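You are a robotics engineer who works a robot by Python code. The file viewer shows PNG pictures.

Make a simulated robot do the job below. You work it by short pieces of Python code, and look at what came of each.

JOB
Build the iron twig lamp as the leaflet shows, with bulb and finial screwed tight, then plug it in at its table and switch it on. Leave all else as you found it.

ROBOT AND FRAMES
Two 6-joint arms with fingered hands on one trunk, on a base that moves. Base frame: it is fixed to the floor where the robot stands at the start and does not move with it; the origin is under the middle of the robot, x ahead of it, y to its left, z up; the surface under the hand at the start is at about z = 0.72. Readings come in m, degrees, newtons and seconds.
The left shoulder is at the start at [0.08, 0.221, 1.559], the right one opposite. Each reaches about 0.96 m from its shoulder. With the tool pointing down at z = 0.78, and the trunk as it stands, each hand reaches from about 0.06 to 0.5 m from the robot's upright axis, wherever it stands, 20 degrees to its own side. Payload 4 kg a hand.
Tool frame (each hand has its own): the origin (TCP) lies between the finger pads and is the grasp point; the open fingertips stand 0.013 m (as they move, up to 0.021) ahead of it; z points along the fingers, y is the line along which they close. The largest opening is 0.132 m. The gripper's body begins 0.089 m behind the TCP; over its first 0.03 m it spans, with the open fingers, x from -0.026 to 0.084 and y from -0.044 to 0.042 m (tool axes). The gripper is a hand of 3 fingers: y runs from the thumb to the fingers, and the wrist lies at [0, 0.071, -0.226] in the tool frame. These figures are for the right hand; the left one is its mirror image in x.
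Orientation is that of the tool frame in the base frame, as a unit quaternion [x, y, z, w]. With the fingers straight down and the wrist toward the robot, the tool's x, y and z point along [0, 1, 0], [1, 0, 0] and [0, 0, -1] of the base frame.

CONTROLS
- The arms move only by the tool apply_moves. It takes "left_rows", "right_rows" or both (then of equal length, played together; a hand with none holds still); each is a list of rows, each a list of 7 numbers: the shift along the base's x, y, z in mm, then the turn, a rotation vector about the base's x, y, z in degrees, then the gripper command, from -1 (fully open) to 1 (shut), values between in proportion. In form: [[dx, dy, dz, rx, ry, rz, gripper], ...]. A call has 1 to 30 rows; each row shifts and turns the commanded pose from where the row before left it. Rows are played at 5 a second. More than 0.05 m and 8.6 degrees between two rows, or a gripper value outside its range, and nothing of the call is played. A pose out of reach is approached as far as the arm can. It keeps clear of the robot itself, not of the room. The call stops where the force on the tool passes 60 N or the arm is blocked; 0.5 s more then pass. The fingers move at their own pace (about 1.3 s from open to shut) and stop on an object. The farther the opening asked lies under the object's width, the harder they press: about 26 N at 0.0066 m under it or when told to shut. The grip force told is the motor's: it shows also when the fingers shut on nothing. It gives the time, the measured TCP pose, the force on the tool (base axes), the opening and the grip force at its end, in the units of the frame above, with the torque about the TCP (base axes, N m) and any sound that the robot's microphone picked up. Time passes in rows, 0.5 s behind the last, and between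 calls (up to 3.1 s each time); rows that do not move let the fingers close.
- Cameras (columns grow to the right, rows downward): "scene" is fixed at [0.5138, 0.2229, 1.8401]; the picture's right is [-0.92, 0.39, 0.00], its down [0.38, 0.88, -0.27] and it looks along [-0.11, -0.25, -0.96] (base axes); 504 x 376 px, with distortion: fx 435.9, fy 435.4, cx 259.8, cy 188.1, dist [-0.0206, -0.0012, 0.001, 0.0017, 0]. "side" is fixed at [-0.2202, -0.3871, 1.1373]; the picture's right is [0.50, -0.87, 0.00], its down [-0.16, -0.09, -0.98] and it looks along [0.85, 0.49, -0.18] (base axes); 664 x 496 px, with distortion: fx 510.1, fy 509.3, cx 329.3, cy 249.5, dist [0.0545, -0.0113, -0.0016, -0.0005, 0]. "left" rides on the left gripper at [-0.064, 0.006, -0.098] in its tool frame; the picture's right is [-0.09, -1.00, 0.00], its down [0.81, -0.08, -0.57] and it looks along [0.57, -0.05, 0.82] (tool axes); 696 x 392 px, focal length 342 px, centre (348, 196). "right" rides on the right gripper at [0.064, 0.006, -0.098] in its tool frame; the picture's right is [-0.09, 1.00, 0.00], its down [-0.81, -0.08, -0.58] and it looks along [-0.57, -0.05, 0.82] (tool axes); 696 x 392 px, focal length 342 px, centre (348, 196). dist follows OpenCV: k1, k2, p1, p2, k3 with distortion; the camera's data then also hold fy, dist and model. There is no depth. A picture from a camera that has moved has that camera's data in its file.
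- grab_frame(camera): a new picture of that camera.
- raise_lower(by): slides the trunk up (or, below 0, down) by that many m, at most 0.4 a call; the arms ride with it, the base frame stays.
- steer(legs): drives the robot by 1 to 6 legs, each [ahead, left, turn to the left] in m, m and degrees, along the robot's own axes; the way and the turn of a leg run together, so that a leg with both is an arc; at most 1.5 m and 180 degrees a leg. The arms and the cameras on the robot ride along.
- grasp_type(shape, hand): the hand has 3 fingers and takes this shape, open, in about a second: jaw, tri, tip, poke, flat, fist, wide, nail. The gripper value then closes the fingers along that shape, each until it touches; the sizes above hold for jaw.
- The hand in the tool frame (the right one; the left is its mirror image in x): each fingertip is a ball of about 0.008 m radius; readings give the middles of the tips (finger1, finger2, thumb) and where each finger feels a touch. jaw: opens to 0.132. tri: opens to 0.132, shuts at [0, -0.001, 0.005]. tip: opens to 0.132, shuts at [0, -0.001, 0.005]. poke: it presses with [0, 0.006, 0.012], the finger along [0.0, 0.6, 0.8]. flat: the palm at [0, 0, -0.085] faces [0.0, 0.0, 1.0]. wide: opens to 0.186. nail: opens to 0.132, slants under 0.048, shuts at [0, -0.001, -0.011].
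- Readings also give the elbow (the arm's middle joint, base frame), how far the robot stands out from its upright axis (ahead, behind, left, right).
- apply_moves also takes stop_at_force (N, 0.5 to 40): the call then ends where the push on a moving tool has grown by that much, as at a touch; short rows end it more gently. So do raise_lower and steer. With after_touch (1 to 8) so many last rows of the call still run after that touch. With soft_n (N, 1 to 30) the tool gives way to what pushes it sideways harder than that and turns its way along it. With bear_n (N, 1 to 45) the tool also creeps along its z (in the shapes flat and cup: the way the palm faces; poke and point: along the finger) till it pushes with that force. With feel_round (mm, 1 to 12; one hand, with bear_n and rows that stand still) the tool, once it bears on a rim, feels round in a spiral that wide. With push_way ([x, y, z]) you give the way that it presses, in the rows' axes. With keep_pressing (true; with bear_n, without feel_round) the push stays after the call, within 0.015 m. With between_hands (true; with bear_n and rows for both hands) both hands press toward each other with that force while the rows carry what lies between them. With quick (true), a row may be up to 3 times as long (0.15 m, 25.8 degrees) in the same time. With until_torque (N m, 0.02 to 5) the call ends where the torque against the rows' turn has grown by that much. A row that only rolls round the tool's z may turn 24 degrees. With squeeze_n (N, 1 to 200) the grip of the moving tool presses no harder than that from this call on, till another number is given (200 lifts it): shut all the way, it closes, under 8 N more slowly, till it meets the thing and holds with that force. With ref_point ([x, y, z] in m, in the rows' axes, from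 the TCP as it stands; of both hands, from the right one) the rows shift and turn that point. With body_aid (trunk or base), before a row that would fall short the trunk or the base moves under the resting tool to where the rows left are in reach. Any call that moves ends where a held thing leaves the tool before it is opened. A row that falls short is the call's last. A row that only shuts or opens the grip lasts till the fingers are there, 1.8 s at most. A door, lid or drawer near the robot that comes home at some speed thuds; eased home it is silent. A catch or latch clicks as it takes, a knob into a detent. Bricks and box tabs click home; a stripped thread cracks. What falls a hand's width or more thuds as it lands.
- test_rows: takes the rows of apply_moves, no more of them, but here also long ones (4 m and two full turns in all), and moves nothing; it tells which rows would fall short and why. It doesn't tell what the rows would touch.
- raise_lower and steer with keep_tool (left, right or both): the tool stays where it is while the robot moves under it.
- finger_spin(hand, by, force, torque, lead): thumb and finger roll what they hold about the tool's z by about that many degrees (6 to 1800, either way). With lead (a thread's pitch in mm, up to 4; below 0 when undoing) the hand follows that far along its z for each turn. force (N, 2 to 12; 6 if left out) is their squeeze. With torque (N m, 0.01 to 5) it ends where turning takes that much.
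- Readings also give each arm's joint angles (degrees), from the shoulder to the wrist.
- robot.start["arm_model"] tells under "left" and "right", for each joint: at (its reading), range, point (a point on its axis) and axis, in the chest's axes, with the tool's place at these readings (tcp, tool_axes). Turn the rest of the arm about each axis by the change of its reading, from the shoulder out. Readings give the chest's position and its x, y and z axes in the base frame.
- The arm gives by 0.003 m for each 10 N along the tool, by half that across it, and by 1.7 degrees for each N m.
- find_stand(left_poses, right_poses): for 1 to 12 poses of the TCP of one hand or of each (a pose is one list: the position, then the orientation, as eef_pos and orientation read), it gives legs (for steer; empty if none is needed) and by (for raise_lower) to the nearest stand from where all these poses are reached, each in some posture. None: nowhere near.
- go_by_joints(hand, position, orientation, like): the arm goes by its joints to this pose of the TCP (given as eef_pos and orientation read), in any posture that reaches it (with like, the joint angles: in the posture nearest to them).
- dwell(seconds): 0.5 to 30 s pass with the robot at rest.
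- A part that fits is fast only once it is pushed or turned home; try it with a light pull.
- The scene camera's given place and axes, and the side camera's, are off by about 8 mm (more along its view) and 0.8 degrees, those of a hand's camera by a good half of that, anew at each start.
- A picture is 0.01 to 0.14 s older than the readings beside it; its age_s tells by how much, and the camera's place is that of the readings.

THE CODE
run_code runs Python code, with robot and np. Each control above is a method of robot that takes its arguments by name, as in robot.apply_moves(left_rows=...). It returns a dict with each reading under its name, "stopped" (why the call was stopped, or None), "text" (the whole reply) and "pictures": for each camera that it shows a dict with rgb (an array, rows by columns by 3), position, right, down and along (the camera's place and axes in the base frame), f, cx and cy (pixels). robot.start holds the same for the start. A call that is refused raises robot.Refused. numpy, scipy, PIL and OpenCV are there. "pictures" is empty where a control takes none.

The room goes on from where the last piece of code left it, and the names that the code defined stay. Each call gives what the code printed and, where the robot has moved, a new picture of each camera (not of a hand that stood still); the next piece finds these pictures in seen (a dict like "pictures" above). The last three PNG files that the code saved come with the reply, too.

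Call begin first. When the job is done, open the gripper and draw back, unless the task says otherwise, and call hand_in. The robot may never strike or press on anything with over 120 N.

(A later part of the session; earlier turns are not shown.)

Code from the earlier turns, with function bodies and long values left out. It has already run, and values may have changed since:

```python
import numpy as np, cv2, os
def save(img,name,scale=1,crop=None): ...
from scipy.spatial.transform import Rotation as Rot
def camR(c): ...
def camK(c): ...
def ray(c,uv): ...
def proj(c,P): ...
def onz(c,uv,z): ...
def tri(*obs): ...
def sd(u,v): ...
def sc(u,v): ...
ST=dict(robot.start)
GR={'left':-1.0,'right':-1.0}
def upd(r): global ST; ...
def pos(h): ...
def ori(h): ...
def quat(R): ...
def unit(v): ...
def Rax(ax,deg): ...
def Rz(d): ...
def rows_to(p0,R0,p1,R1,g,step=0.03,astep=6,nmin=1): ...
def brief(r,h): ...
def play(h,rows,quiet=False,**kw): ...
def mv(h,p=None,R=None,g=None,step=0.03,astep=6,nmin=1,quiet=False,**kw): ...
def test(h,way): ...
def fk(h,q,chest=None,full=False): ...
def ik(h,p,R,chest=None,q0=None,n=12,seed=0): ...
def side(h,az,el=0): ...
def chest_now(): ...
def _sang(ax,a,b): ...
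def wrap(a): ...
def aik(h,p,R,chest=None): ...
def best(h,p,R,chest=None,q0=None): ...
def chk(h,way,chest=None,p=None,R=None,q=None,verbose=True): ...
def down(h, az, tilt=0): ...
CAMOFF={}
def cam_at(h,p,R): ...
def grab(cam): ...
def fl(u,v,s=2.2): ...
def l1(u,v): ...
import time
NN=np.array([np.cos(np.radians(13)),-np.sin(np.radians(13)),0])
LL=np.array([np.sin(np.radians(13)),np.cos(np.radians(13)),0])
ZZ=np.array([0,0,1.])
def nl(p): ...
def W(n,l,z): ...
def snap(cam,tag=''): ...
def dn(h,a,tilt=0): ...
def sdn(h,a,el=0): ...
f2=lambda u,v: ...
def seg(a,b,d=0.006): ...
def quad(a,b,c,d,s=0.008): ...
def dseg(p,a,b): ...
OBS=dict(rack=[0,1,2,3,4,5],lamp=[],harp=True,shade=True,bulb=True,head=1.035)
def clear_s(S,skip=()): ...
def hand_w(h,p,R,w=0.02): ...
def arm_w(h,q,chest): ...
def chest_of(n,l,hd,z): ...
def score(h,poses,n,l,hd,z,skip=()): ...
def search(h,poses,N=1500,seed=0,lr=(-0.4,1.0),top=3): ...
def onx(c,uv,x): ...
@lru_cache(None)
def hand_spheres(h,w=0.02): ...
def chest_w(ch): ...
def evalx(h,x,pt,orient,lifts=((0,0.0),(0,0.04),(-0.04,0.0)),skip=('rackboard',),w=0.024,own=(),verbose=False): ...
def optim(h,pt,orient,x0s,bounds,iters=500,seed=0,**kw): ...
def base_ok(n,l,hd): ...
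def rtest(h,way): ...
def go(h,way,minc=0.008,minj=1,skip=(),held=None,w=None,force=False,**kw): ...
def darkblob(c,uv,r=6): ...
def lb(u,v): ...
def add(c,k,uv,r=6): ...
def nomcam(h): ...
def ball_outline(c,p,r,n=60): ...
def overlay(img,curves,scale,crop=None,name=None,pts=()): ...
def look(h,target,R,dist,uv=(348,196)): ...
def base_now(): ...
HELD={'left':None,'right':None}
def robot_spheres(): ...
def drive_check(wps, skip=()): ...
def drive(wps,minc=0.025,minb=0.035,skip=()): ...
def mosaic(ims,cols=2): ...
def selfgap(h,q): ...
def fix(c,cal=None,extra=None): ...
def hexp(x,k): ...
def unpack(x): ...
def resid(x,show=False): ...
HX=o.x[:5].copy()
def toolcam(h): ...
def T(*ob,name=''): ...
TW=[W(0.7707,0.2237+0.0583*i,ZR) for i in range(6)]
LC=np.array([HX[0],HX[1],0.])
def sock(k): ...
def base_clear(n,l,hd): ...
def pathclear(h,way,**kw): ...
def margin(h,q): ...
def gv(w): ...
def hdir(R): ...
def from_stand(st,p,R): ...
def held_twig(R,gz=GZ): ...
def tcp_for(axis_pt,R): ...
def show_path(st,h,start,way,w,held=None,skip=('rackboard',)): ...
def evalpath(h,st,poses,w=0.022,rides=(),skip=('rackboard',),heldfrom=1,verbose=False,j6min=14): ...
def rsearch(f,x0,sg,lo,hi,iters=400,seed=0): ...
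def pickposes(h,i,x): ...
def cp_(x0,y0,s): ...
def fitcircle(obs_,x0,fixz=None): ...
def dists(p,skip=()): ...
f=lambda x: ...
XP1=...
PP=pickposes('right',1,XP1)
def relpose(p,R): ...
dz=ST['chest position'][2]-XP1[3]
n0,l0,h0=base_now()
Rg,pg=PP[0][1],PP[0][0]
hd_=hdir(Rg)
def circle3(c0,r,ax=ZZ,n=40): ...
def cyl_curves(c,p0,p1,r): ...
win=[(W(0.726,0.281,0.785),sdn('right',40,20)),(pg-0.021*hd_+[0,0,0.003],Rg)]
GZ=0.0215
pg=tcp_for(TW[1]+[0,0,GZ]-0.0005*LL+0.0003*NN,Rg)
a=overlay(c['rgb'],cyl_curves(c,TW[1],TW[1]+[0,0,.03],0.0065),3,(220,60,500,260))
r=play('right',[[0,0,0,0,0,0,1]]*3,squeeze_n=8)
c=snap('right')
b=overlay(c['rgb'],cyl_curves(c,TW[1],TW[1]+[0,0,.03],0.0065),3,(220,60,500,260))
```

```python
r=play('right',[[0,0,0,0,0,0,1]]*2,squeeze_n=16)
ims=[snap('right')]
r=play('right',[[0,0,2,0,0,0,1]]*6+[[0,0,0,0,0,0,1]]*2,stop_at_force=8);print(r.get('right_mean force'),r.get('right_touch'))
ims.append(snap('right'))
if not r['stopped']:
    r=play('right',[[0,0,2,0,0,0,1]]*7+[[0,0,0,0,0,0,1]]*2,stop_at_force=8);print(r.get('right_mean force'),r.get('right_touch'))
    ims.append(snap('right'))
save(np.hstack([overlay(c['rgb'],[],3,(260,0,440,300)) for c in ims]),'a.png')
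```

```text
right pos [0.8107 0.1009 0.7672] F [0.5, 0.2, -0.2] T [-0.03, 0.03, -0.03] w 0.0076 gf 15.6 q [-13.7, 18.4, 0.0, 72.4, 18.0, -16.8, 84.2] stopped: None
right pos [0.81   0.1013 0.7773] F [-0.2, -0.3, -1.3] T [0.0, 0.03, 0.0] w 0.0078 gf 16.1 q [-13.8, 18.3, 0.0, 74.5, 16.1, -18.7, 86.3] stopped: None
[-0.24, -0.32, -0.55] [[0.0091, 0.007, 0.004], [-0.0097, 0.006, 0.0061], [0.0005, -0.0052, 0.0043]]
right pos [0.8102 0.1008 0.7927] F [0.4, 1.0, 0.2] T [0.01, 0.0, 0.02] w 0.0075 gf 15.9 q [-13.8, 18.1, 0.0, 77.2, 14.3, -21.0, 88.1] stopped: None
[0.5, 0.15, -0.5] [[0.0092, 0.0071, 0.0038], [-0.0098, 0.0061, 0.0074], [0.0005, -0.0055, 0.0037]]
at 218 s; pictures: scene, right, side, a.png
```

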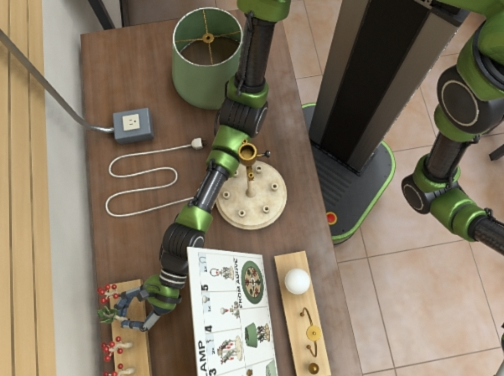

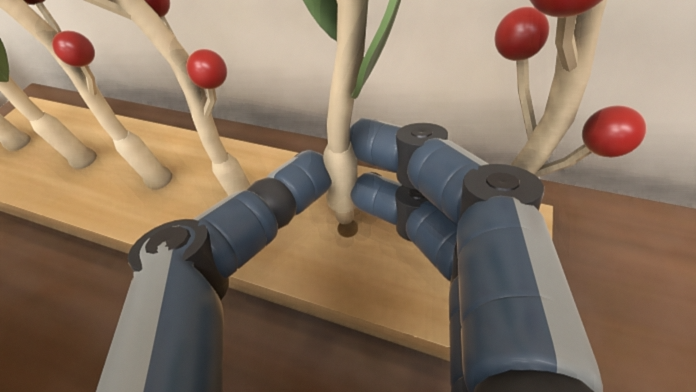

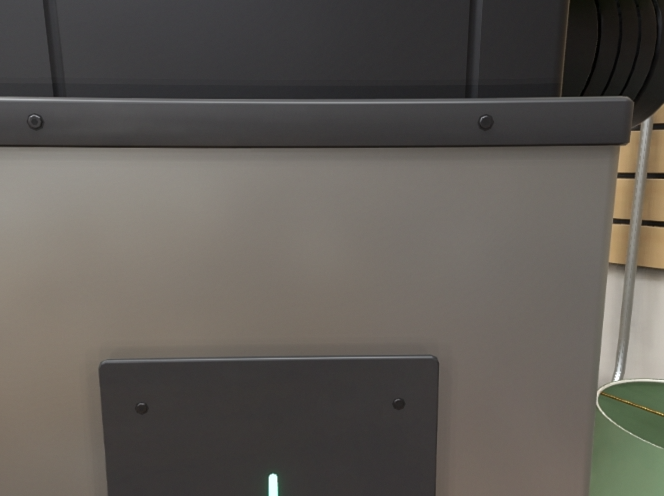

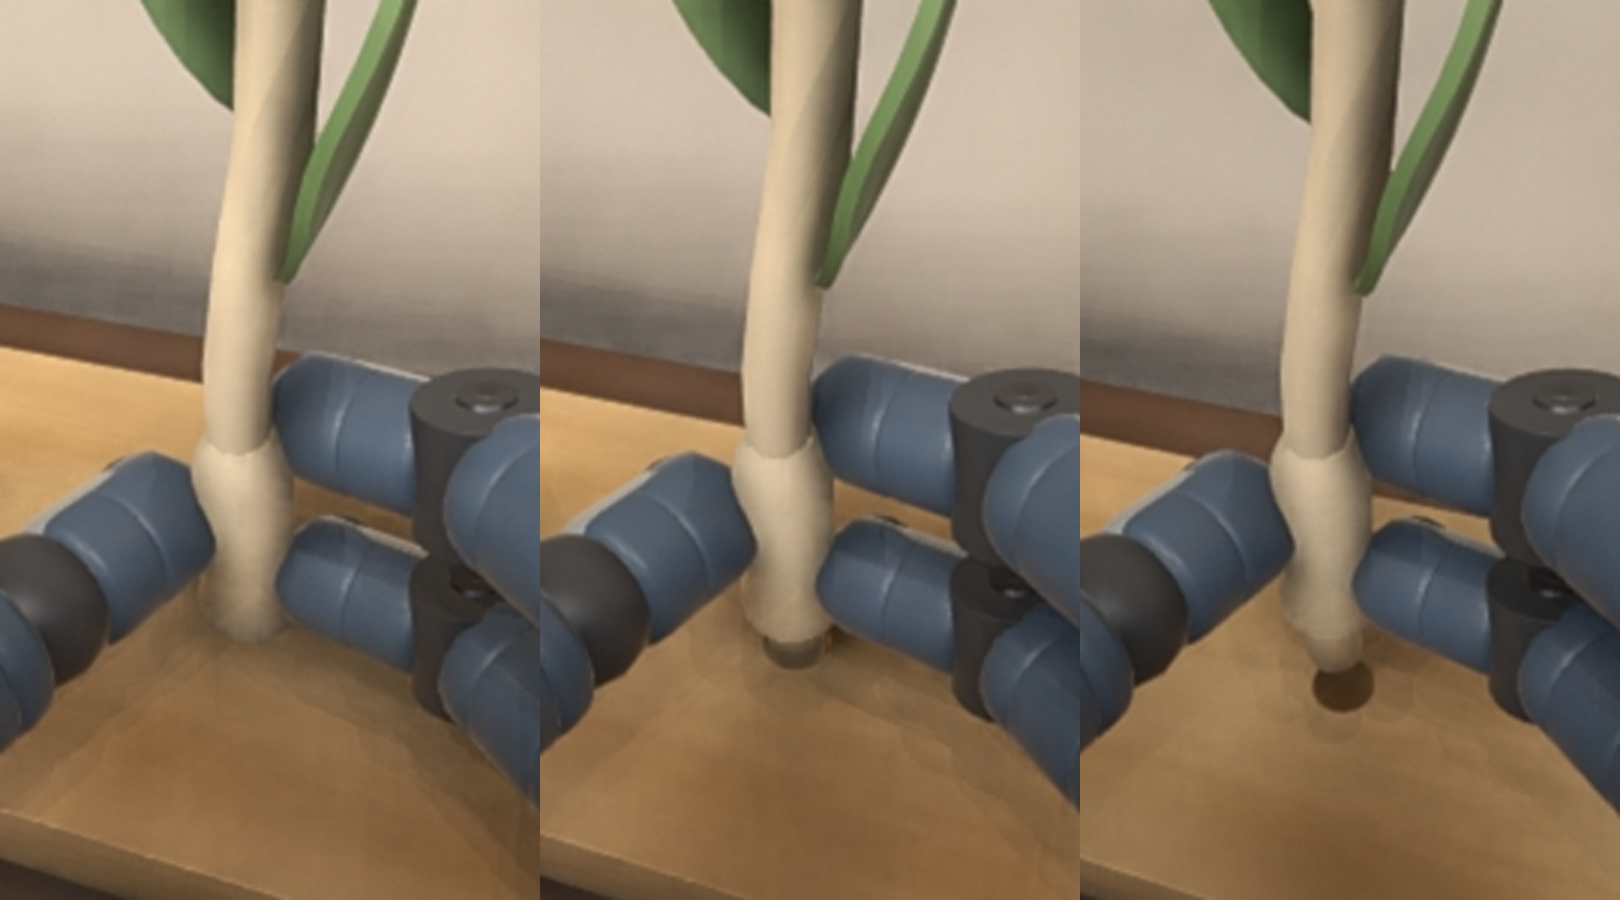

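```python
OBS['rack']=[0,2,3,4,5];HELD['right']=held_twig(Rg)
wout=[PP[2],PP[3],(PP[4][0]-0.004*NN-0.003*LL,PP[4][1])]
go('right',wout,skip=('rackboard',),minc=0.006,step=0.008,astep=2,stop_at_force=6)
a=snap('right')
n0,l0,h0=base_now()
c,b=drive_check([(n0,l0,h0,0.33)],skip=('rackboard',))
if c>0.006:
    r=upd(robot.raise_lower(by=0.20,stop_at_force=6));brief(r,'right')
    if not r['stopped']:
        r=upd(robot.raise_lower(by=0.13));brief(r,'right')
b=snap('right')
save(np.hstack([overlay(c['rgb'],[],3,(260,0,440,300)) for c in (a,b)]),'a.png')
```

```text
-> [0.752 0.275 0.794] q [-15.  17.   0.  79.  11. -21.  92.] jm 44 jump 2 | body 0.022 ('leaflet', 6) | fing 0.016 ('tw0', 8) | held 0.009 ('tw0', 11)
  -> [0.734 0.287 0.795] q [ -9.  15.   0.  81.  53. -36.  48.] jm 42 jump 10 | body 0.024 ('leaflet', 5) | fing 0.021 ('tw0', 5) | held 0.012 ('tw0', 11)
  -> [0.712 0.297 0.796] q [ -3.  18.   0.  77.  68. -57.  30.] jm 42 jump 4 | body 0.024 ('leaflet', 5) | fing 0.026 ('tw0', 8) | held 0.016 ('tw2', 9)
right pos [0.7625 0.1302 0.7945] F [0.5, -0.8, -0.5] T [-0.02, 0.01, 0.02] w 0.0075 gf 15.9 q [-3.3, 17.3, 0.0, 78.7, 67.7, -57.1, 30.7] stopped: None
  drive [ 0.115  -0.1766 43.5     0.33  ] base 0.049 [('0.205', 'table', 77), ('0.018', 'tw0', 8), ('0.208', 'head', 3)]
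right pos [0.7628 0.1294 0.9945] F [-0.4, 0.5, -1.1] T [-0.02, 0.0, -0.02] w 0.0072 gf 15.7 q [-3.2, 17.3, 0.0, 78.7, 67.6, -57.2, 30.7] stopped: None
right pos [0.76   0.1302 1.1233] F [-0.2, 0.9, -1.0] T [-0.02, 0.0, 0.0] w 0.0072 gf 16.0 q [-3.3, 17.3, 0.0, 78.6, 67.7, -57.1, 30.6] stopped: None
at 240 s; pictures: scene, right, left, side, a.png
```

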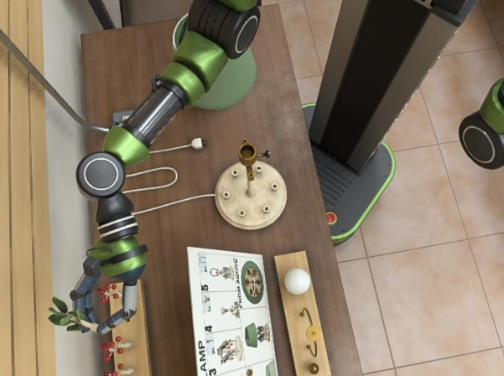

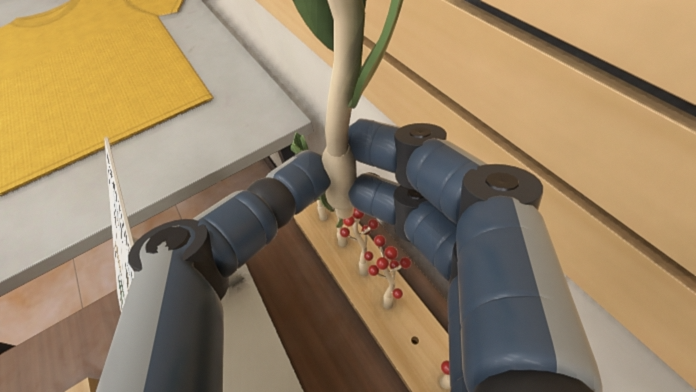

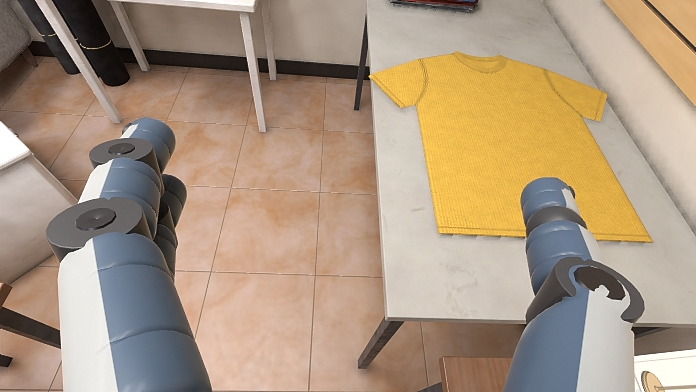

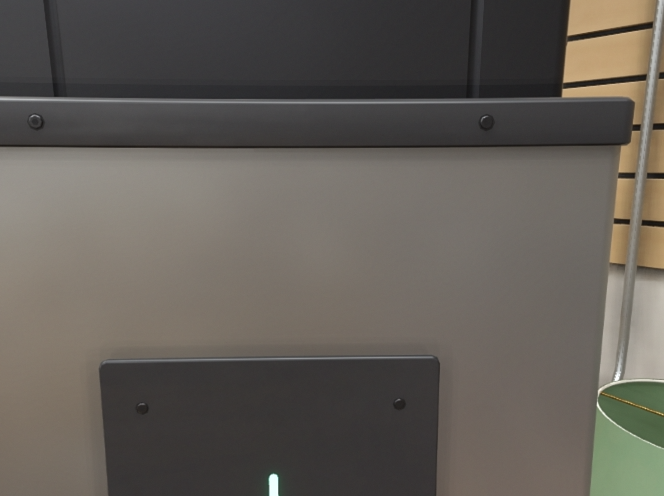

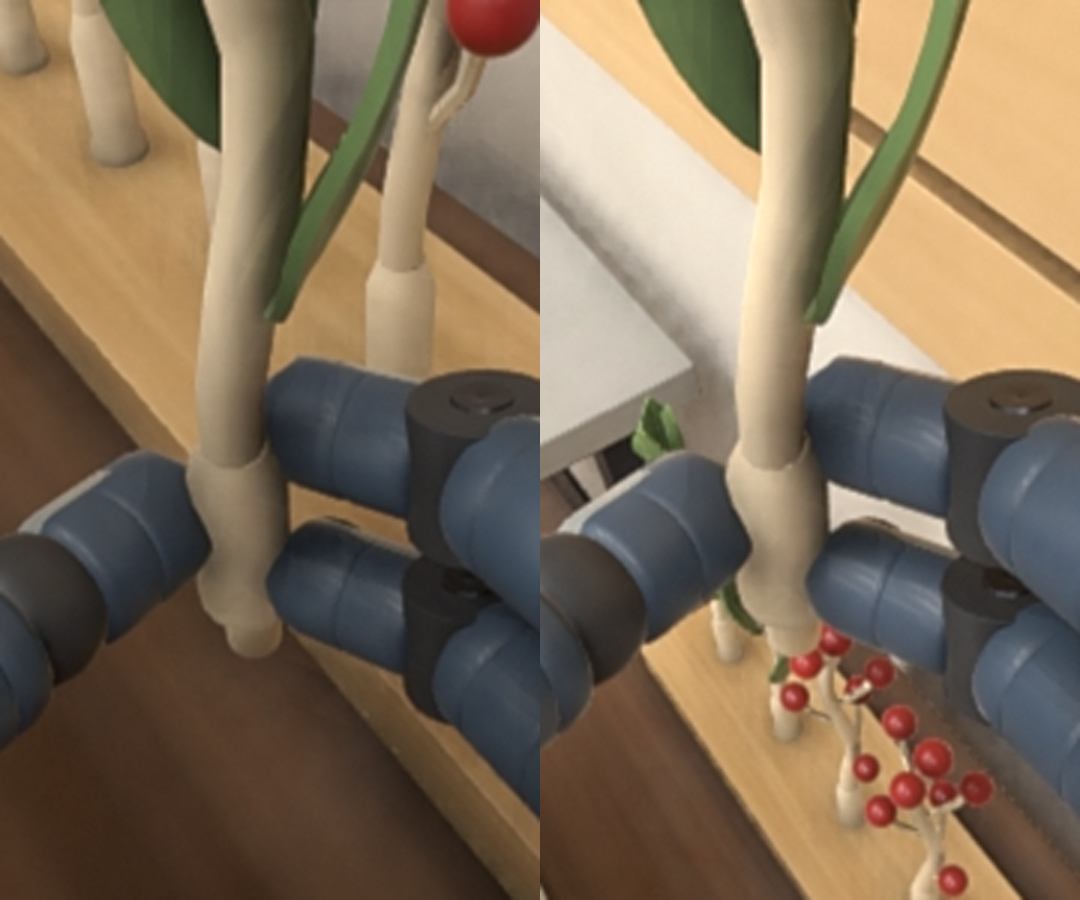

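```python
def camlook(h,target,az,el,dist,elev):
    # camera at dist from target, looking along heading az and down by elev; hand level with pitch el
    R=sdn(h,az,el);o,M=CAMOFF[h]
    d=np.cos(np.radians(elev))*(np.cos(np.radians(az))*NN+np.sin(np.radians(az))*LL)-np.sin(np.radians(elev))*ZZ
    return np.array(target)-d*dist-R@o,R
def evalplace(h,k,el,x,verbose=False,wo=0.131):
    st=x[:4];a,az,dist,elev,elo=x[4:9];ho='left' if h=='right' else 'right'
    if not base_ok(*st[:3]): return -1+base_clear(*st[:3])
    ch=chest_of(*st);R=sdn(h,a,el);pg=tcp_for(sock(k)+[0,0,GZ],R)
    po,Ro=camlook(ho,sock(k),az,elo,dist,elev)
    s=[q for q in aik(ho,po,Ro,ch) if q[5]<0]
    if not s: return -0.9
    qo=s[0];So=np.vstack([hand_w(ho,po,Ro,wo),arm_w(ho,qo,ch)]);co=clear_s(So)
    OBS['other']=So
    try: f=evalpath(h,st,[(pg,R),(pg+[0,0,.03],R),(pg-0.06*hdir(R)+[0,0,.03],R)],w=0.03,skip=('lbase',),heldfrom=0,verbose=verbose,j6min=20)
    finally: OBS['other']=None
    cpos=po+Ro@CAMOFF[ho][0];vis=dseg(np.array([LC+[0,0,.77]]),cpos*[1,1,0]+[0,0,.77],sock(k)*[1,1,0]+[0,0,.77])[0]
    for kk in OBS['lamp']: vis=min(vis,dseg(np.array([sock(kk)]),cpos*[1,1,0]+[0,0,HX[2]],sock(k))[0])
    if verbose: print('   observer',np.round(nl(po),3),np.round(qo),co,'vis %.3f'%vis)
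    ang=abs(np.sin(np.radians(a-az)))
    return min(f,co[0]+0.005,margin(ho,qo)*0.003,(qo[3]-12)*0.003,vis*2)+0.01*ang-0.02*dist-0.0002*elev+0.05*min(co[0],.05)+0.00005*min(margin(ho,qo),30)
t=time.time()
sgp=[.03,.04,6,.03,5,5,.02,3,3]
f=lambda x: evalplace('right',5,20,x)
fx,XL=rsearch(f,[-.2,0,13,1.35,35,-35,.27,25,5],sgp,[-.3,-.3,-40,1.2,0,-80,.18,15,-5],[.1,.3,40,1.55,70,0,.35,40,25],500)
print(fx,np.round(XL,3).tolist());evalplace('right',5,20,XL,True);print(time.time()-t)
```

```text
-0.11405555469786502 [-0.169, -0.025, 18.852, 1.421, 55.47, -34.502, 0.31, 17.353, 2.555]
    [ 0.451 -0.044  0.791] 0 q [ 26.  16.   0.  44.  70. -94. -19.] fing 0.027 stem body -0.117 ('other', 43) held 0.038 ('stem', 9)
    [ 0.451 -0.044  0.821] 0 q [ 26.  12.   0.  56.  70. -97. -12.] fing 0.027 stem body -0.117 ('other', 43) held 0.018 ('head', 18)
    [ 0.417 -0.093  0.821] 0 q [  33.    7.    0.   62.   67. -104.  -13.] fing 0.079 stem body -0.117 ('other', 43) held 0.040 ('head', 18)
   observer [0.284 0.069 0.792] [-10.   5.   0.  44.  93. -84. -39.] (0.049933373385308996, 'lbase', 0) vis 0.027
15.622957468032837
at 240 s; pictures: none, as the robot has not moved
```

```python
def evalpath(h,st,poses,w=0.022,rides=(),skip=('rackboard',),heldfrom=1,verbose=False,j6min=14):
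    if not base_ok(*st[:3]): return -1+base_clear(*st[:3])
    ch=chest_of(*st);out=[clear_s(chest_w(ch),('other',))[0]];mg=99;H=held_twig(poses[0][1])
    for i,(p,R) in enumerate(poses):
        s=[x for x in aik(h,p,R,ch) if x[5]<0]
        if not s: return -0.9
        q=s[0];mg=min(mg,margin(h,q),q[3]-12,(abs(q[5])-j6min)+8)
        Sh=hand_w(h,p,R,w);nf=len(Sh)-12
        Sb=np.vstack([Sh[nf:],arm_w(h,q,ch)])
        Hh=H.copy();Hh[:,:3]=H[:,:3]@R.T+p
        for dz in ((0,)+tuple(rides) if i==len(poses)-1 else (0,)):
            dd=np.array([0,0,dz,0])
            cf=clear_s(Sh[:nf]+dd,skip+('table','lbase'));cb=clear_s(Sb+dd);out+=[cf[0]*3,cb[0]]
            chh=clear_s(Hh+dd,skip+('table','lbase')) if i>=heldfrom else (1,)
            out.append(chh[0]*3)
            if verbose: print('   ',np.round(nl(p),3),dz,'q',np.round(q),'fing %.3f'%cf[0],cf[1],'body %.3f'%cb[0],cb[1:],'held %.3f'%chh[0],chh[1:])
    out=np.minimum(out,0.05)
    return min(out.min(),mg*0.003)+0.15*out.mean()
f=lambda x: evalplace('right',5,20,x)
fx,XL=rsearch(f,[-.17,-0.02,15,1.35,40,-35,.27,22,5],sgp,[-.25,-.3,-40,1.2,0,-80,.18,15,-5],[.1,.3,40,1.55,70,0,.35,40,25],600)
print(fx,np.round(XL,3).tolist());evalplace('right',5,20,XL,True)
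```

```text
0.059361318981345376 [-0.214, -0.041, 27.943, 1.351, 39.259, -33.398, 0.301, 19.447, -3.94]
    [ 0.45  -0.043  0.791] 0 q [ 33.   2.   0.  76.  76. -83.   2.] fing 0.016 stem body 0.048 ('shade', 11) held 0.038 ('stem', 9)
    [ 0.45  -0.043  0.821] 0 q [ 33.   0.   0.  83.  75. -84.   8.] fing 0.016 stem body 0.055 ('shade', 11) held 0.018 ('head', 18)
    [ 0.403 -0.081  0.821] 0 q [ 40.  -6.   0.  89.  74. -91.   6.] fing 0.066 stem body 0.067 ('shade', 11) held 0.032 ('head', 18)
   observer [0.298 0.055 0.811] [-21.  13.   0.  47.  97. -83. -32.] (0.05157201964562338, 'lbase', 0) vis 0.028
at 240 s; pictures: none, as the robot has not moved
```

```python
n0,l0,h0=base_now()
drive([(-0.10,-0.17,h0,0),(XL[0],XL[1],h0,0),(XL[0],XL[1],XL[2],0)])
Rp=sdn('right',XL[4],20)
dz=ST['chest position'][2]-XL[3]
print(nl(pos('right')),dz)
go('right',[(W(0.39,-0.10,0.87+dz+0.05),Rp)],astep=3,step=0.02)
n0,l0,h0=base_now()
drive([(n0,l0,h0,-dz)])
c=snap('right');overlay(c['rgb'],[],3,(260,0,440,300),'a.png');
```

```text
drive [-0.1  -0.17 43.5   0.  ] base 0.071 [('0.368', 'head', 77), ('0.093', 'leaflet', 90), ('0.392', 'head', 3)]
  drive [-0.2139 -0.041  43.5     0.    ] base 0.194 [('0.302', 'rear', 77), ('0.114', 'head', 87), ('0.487', 'rear', 3)]
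  drive [-0.2139 -0.041  27.9427  0.    ] base 0.188 [('0.312', 'rear', 77), ('0.105', 'head', 62), ('0.487', 'rear', 3)]
base [-0.215 -0.043 27.8  ] chest z 1.5509
[0.4879 0.2514 1.1253] 0.19988885525781042
  -> [ 0.39 -0.1   1.12] q [ 44.  -8.   0. 108.  76. -99.  21.] jm 16 jump 2 | body 0.084 ('head', 0) | fing 0.047 ('head', 16) | held 0.022 ('head', 0)
right pos [ 0.3574 -0.1851  1.1187] F [0.3, 0.5, -0.2] T [0.04, -0.02, -0.02] w 0.0074 gf 16.1 q [44.0, -8.8, 0.0, 108.6, 76.3, -99.5, 21.1] stopped: None
  drive [-0.2149 -0.0425 27.8    -0.1999] base 0.187 [('0.334', 'rear', 77), ('0.044', 'head', 99), ('0.373', 'rear', 3)]
base [-0.215 -0.043 27.8  ] chest z 1.3528
at 254 s; pictures: scene, right, left, side, a.png
```

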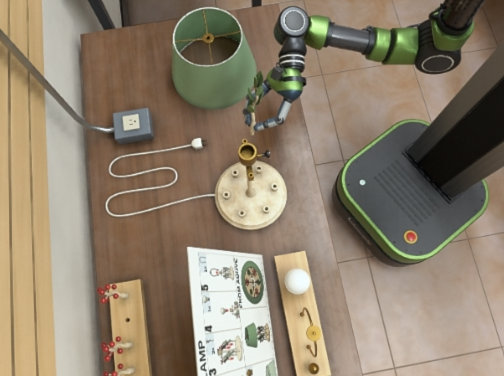

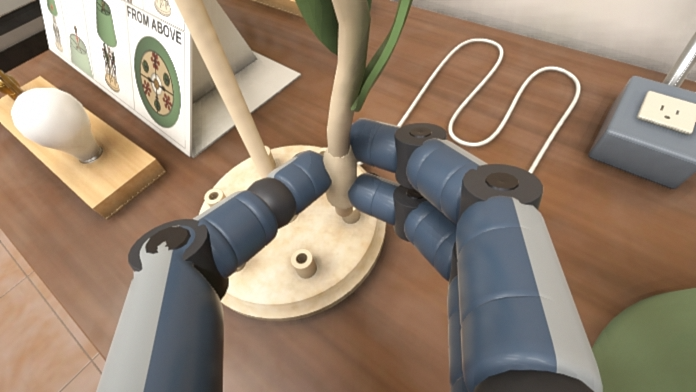

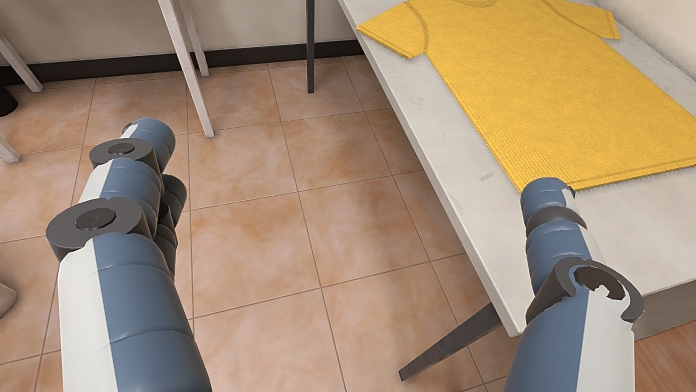

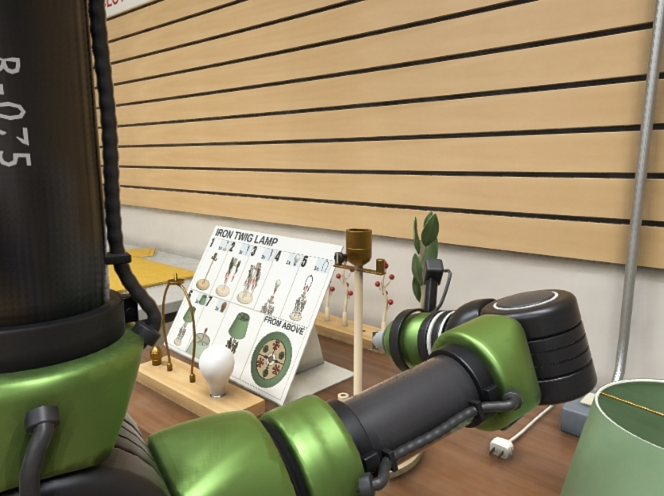

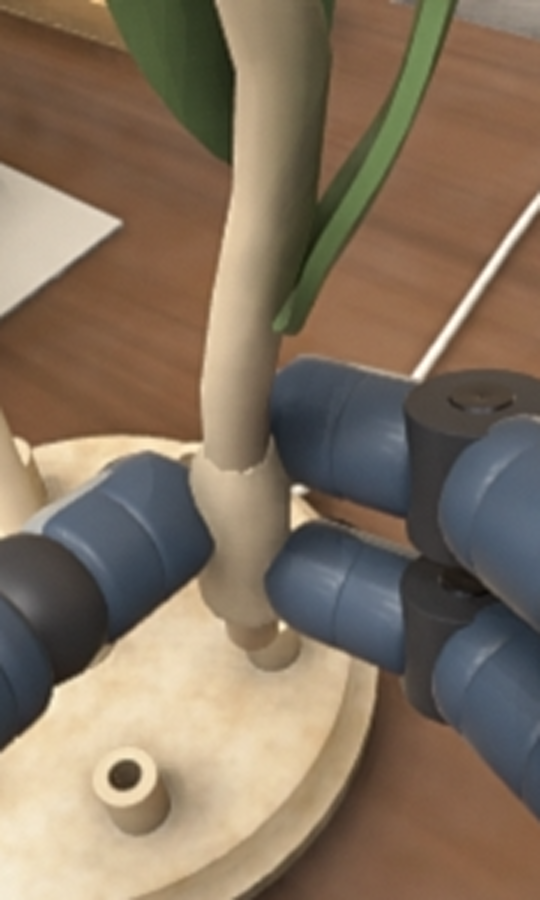

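```python
Rp=sdn('right',XL[4],24)
pp=tcp_for(sock(5)+[0,0,GZ+0.014+0.012],Rp)
go('right',[(W(0.42,-0.075,pp[2]),Rp),(pp,Rp)],skip=('lbase',),step=0.012,astep=2,stop_at_force=6)
po,Ro=camlook('left',sock(5),XL[5],XL[8]+3,0.29,20)
go('left',[(W(0.20,0.35,1.05),sdn('left',20,15)),(W(0.24,0.11,0.90),sdn('left',-20,5)),(po,Ro)])
cl_=snap('left');cr_=snap('right')
def zoom(c,pt,half=(50,60),scale=7,curves=(),pts=(),grid=True):
    uv=proj(fix(c),pt);x0=int(np.clip(uv[0]-half[0],0,c['rgb'].shape[1]-2*half[0]));y0=int(np.clip(uv[1]-half[1],0,c['rgb'].shape[0]-2*half[1]))
    im=overlay(c['rgb'],curves,scale,(x0,y0,x0+2*half[0],y0+2*half[1]),pts=pts)
    print('crop origin',x0,y0,'scale',scale);return im,cp_(x0,y0,scale)
a,ZA=zoom(cl_,sock(5)+[0,0,0.03],(45,60),8,cyl_curves(cl_,sock(5)-[0,0,.02],sock(5),0.008)[1:2])
b,ZB=zoom(cr_,sock(5)+[0,0,0.03],(45,60),8,cyl_curves(cr_,sock(5)-[0,0,.02],sock(5),0.008)[1:2])
save(a,'a.png');save(b,'b.png')
```

```text
-> [ 0.42  -0.075  0.817] q [ 37.  -3.   0.  88.  72. -89.  11.] jm 17 jump 2 | body 0.057 ('shade', 11) | fing 0.060 ('stem', 36) | held 0.017 ('head', 18)
  -> [ 0.45  -0.043  0.817] q [ 32.   1.   0.  84.  72. -84.  12.] jm 25 jump 2 | body 0.056 ('shade', 11) | fing 0.024 ('stem', 37) | held 0.021 ('head', 18)
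right pos [ 0.4271 -0.1441  0.8187] F [0.1, -0.8, 0.2] T [0.01, 0.0, 0.02] w 0.0067 gf 16.5 q [32.3, 0.2, 0.0, 84.8, 72.2, -85.0, 12.4] stopped: None
  -> [0.2  0.35 1.05] q [  7. -13.   0. 132.  62. -67.  47.] jm 6 jump 2 | body 0.243 ('harp', 1) | fing 0.166 ('harp', 36) 
  -> [0.24 0.11 0.9 ] q [-16. -10.   0.  97.  87. -72.   1.] jm 10 jump 2 | body 0.179 ('table', 0) | fing 0.108 ('harp', 0) 
  -> [0.305 0.05  0.804] q [-22.  14.   0.  47.  96. -81. -30.] jm 19 jump 8 | body 0.051 ('table', 2) | fing 0.042 ('lbase', 0) 
left pos [ 0.3086 -0.0227  0.8038] F [0.6, -0.5, 0.7] T [-0.04, 0.0, 0.0] w 0.1313 gf 0.1 q [-21.9, 13.1, 0.0, 48.8, 95.4, -81.1, -29.6] stopped: None
crop origin 294 18 scale 8
crop origin 295 128 scale 8
at 270 s; pictures: scene, right, left, side, a.png, b.png
```

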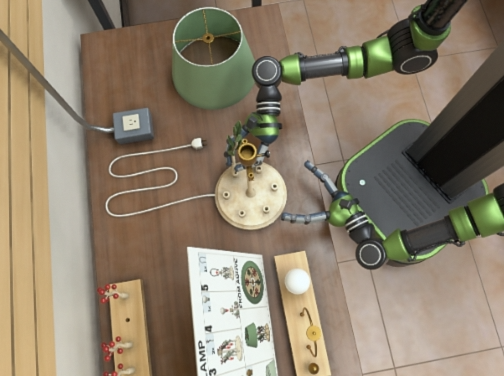

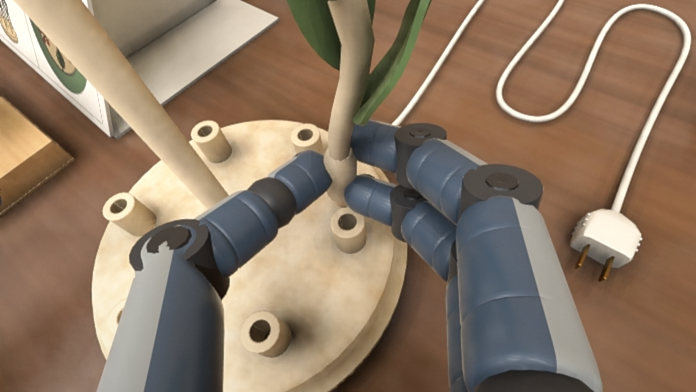

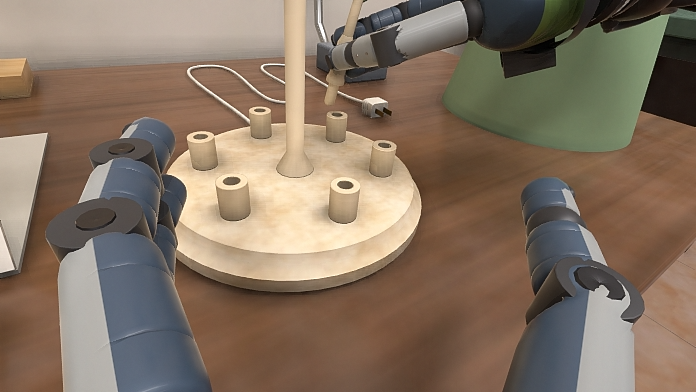

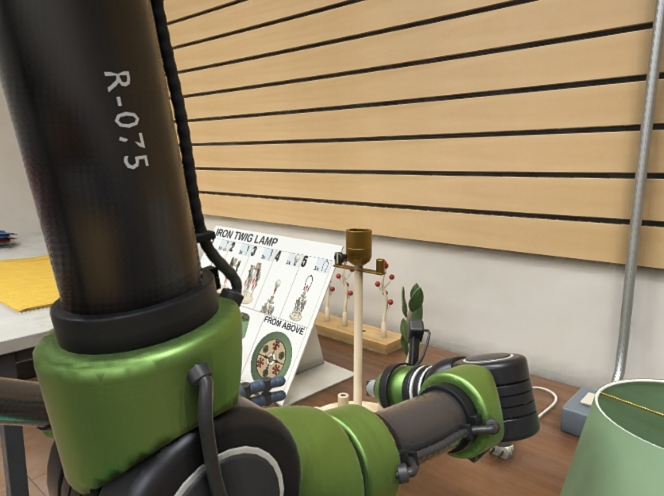

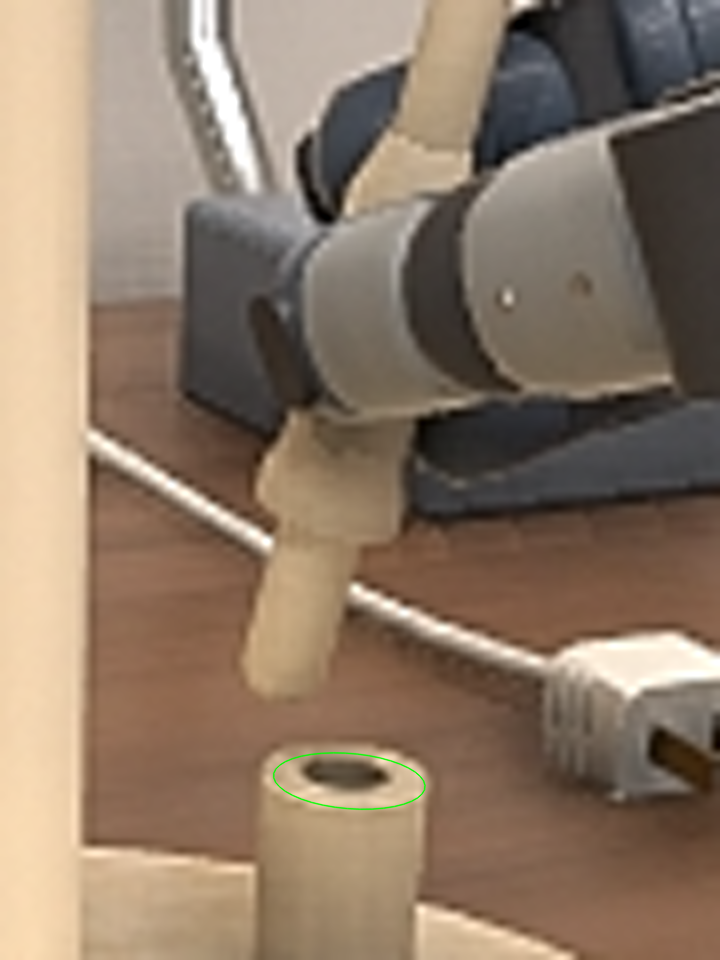

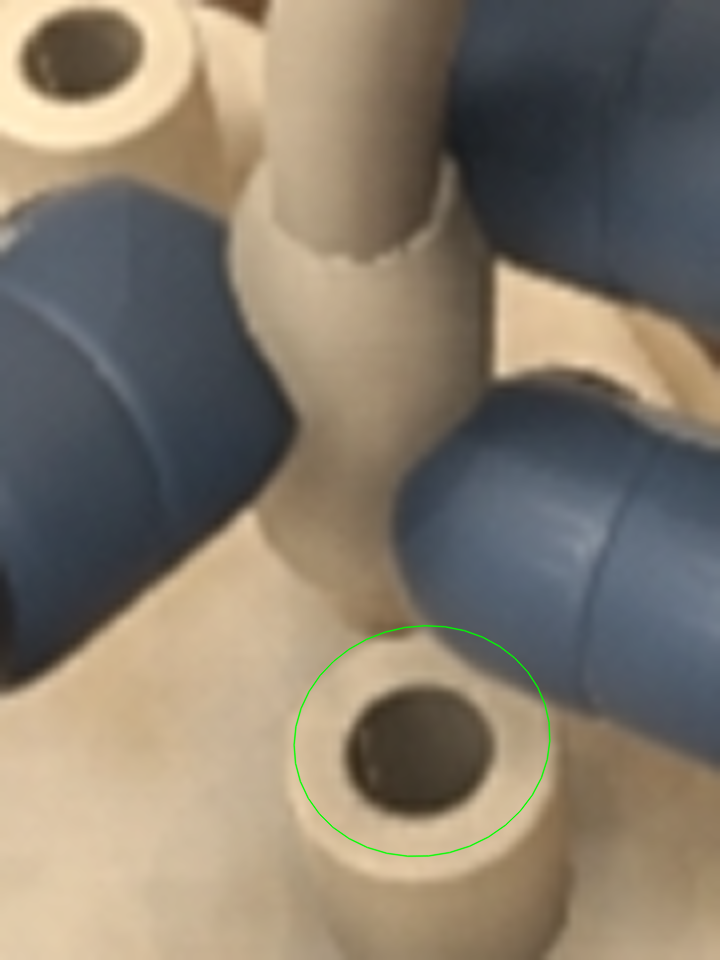

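```python
def fit_twig(ob):
    # ob: list of (cam, tip uv, collar top uv)
    tip,e1=tri(*[(fix(c),a) for c,a,b in ob]);top,e2=tri(*[(fix(c),b) for c,a,b in ob])
    ax=unit(top-tip);print('tip',nl(tip),e1,'top',nl(top),e2,'len %.4f'%np.linalg.norm(top-tip),'lean n,l deg',np.round(np.degrees(nl(ax)[:2]),1))
    return tip,ax
tip,ax=fit_twig([(cl_,ZA(288,683),ZA(432,146)),(cr_,ZB(385,585),ZB(358,178))])
hole,e=tri((fix(cl_),ZA(345,773)),(fix(cr_),ZB(420,750)));print('hole',nl(hole),e,nl(sock(5)))
def rot_about(h,pt,rv_deg,shift=(0,0,0),astep=2,step=0.004,**kw):
    rv=np.array(rv_deg,float);sh=np.array(shift,float);n=int(max(1,np.ceil(np.linalg.norm(rv)/astep),np.ceil(np.linalg.norm(sh)/step)))
    rows=[[*(sh*1000/n),*(rv/n),GR[h]]]*n
    return play(h,rows,ref_point=[float(v) for v in (np.array(pt)-pos(h))],**kw)
def upright_rv(ax): v=np.cross(ax,ZZ);return unit(v)*np.degrees(np.arcsin(np.linalg.norm(v)))
rv=upright_rv(ax);print(rv)
Rn=Rot.from_rotvec(rv,degrees=True).as_matrix()
pathclear('right',[(tip+Rn@(pos('right')-tip),Rn@ori('right'))],skip=('lbase',))
sh=(hole-tip)*[1,1,0]
r=rot_about('right',tip,rv,sh,squeeze_n=8)
print(r.get('right_touch'))
cl_=snap('left');cr_=snap('right')
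a,ZA=zoom(cl_,sock(5)+[0,0,0.03],(45,60),8)
b,ZB=zoom(cr_,sock(5)+[0,0,0.03],(45,60),8)
save(np.hstack([a,b]),'a.png')
```

```text
tip [ 0.4572 -0.0353  0.7769] [0.0006, 0.0006] top [ 0.4519 -0.0445  0.8288] [0.0006, 0.0006] len 0.0530 lean n,l deg [-5.8 -9.9]
hole [ 0.4528 -0.0404  0.768 ] [0.0007, 0.0007] [ 0.453  -0.0404  0.7675]
[-8.3776  7.9322  0.    ]
  -> [ 0.453 -0.037  0.819] q [ 28.   2.   0.  90.  61. -85.  26.] jm 28 jump 4 | body 0.042 ('head', 3) | fing 0.017 ('stem', 38) | held 0.029 ('head', 18)
right pos [ 0.4275 -0.1426  0.8178] F [0.1, -0.7, 0.5] T [0.01, 0.0, 0.02] w 0.0061 gf 7.7 q [28.9, 0.7, 0.0, 91.4, 61.2, -86.4, 25.2] stopped: None
[[0.0089, 0.0053, 0.0036], [-0.0094, 0.0051, 0.0078], [0.0006, -0.0048, 0.0047]]
crop origin 295 18 scale 8
crop origin 297 124 scale 8
at 272 s; pictures: scene, right, side, a.png
```

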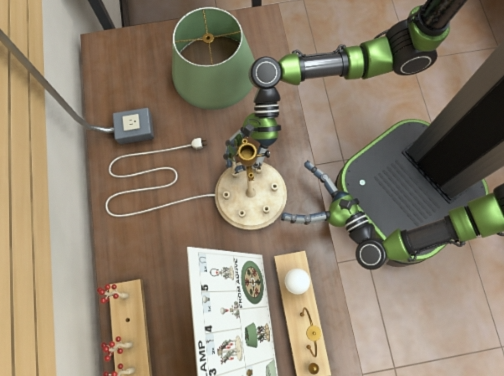

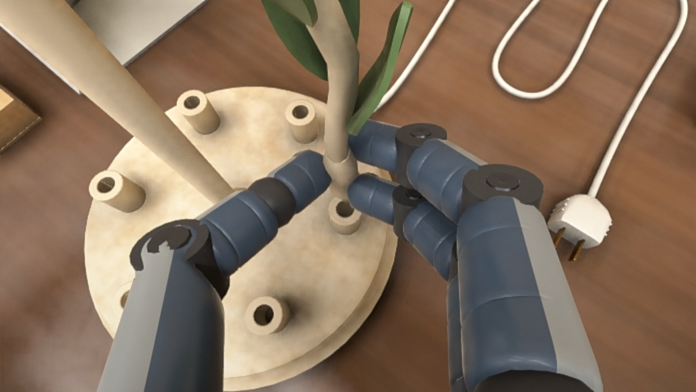

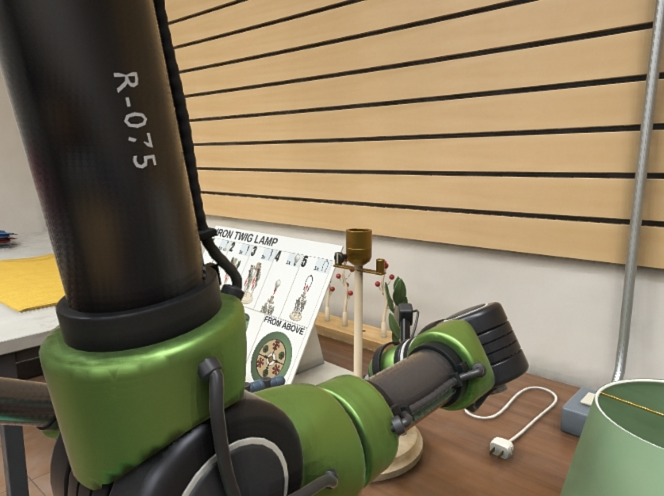

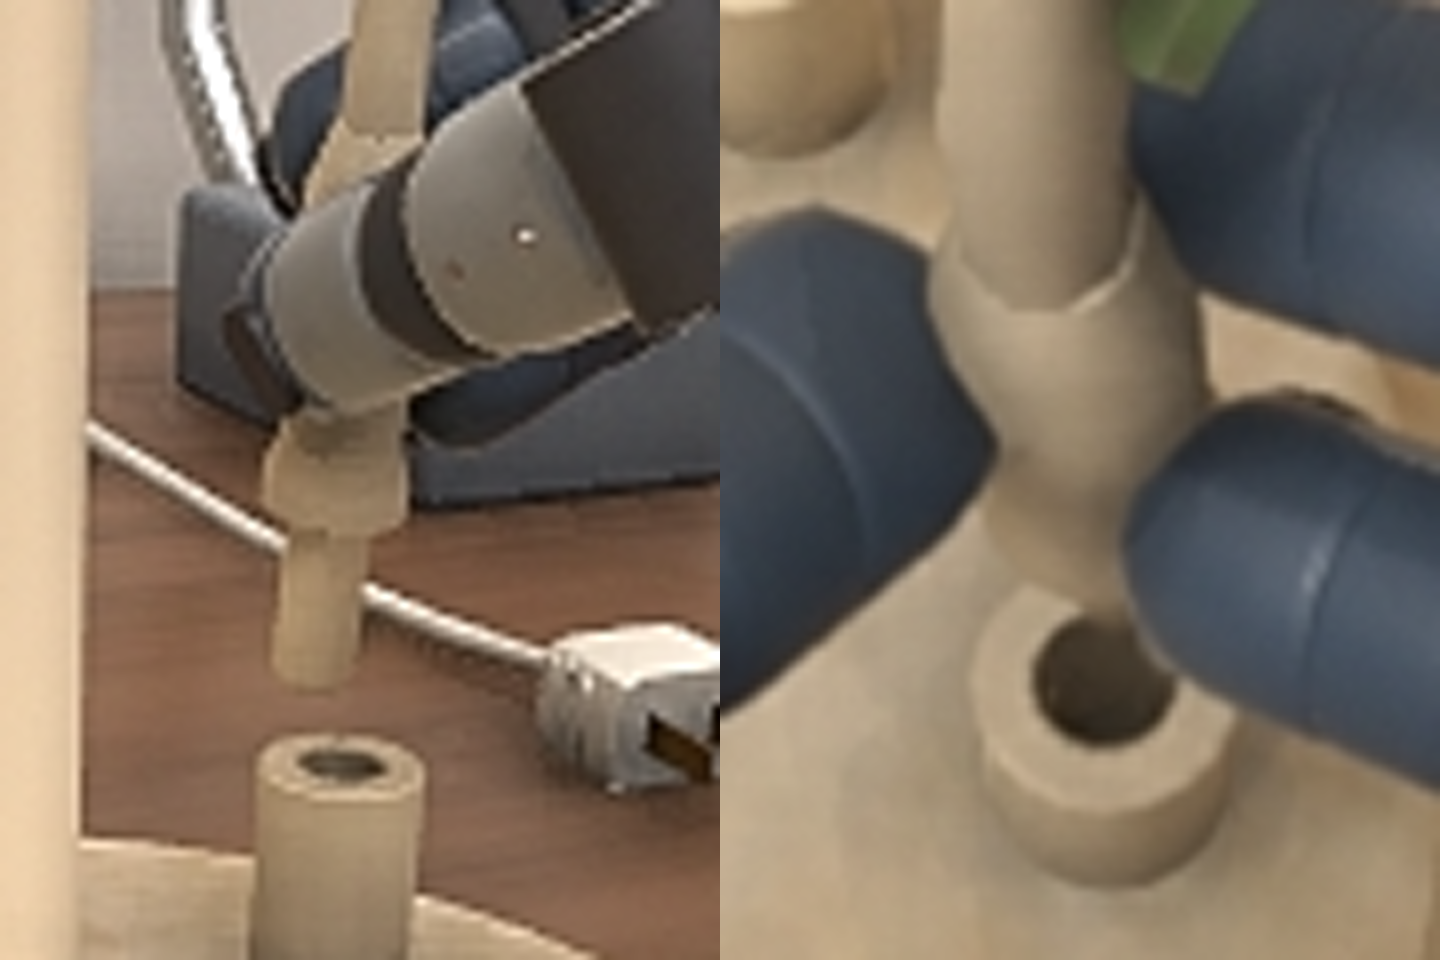

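```python
def fit_twig2(cA,tipA,topA,cB,topB,lowB):
    # tip from view A and the axis plane of view B
    fb=fix(cB);o,v1=ray(fb,topB);_,v2=ray(fb,lowB);nb=unit(np.cross(v1,v2))
    def hit(uv): oa,va=ray(fix(cA),uv);return oa+va*((o-oa)@nb)/(va@nb)
    tip,top=hit(tipA),hit(topA);ax=unit(top-tip)
    print('tip',nl(tip),'len %.4f'%np.linalg.norm(top-tip),'lean n,l deg',np.round(np.degrees(nl(ax)[:2]),1));return tip,ax
def hole_in_views(cA,uvA,cB,uvB):
    fb=fix(cB);o,v=ray(fb,uvB);nb=unit(np.cross(v,ZZ));oa,va=ray(fix(cA),uvA);p=oa+va*((o-oa)@nb)/(va@nb);print('hole',nl(p));return p
tip,ax=fit_twig2(cl_,ZA(315,677),ZA(384,135),cr_,ZB(320,225),ZB(352,505))
hole=hole_in_views(cl_,ZA(340,765),cr_,ZB(385,680))
rv=upright_rv(ax);print(rv)
r=rot_about('right',tip,rv,hole+[0,0,0.002]-tip,astep=2.5)
cl_=snap('left');cr_=snap('right')
a,ZA=zoom(cl_,sock(5)+[0,0,0.03],(45,60),8)
b,ZB=zoom(cr_,sock(5)+[0,0,0.03],(45,60),8)
save(np.hstack([a,b]),'a.png')
```

```text
tip [ 0.4553 -0.0374  0.7776] len 0.0521 lean n,l deg [-3.4 -2. ]
hole [ 0.4538 -0.0403  0.7682]
[-1.2225  3.7938  0.    ]
right pos [ 0.4284 -0.1422  0.8109] F [0.3, 0.4, 0.3] T [0.02, 0.01, -0.01] w 0.0061 gf 7.6 q [28.3, 2.1, 0.0, 90.6, 59.0, -88.1, 29.0] stopped: None
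crop origin 295 18 scale 8
crop origin 296 117 scale 8
at 273 s; pictures: scene, right, side, a.png
```

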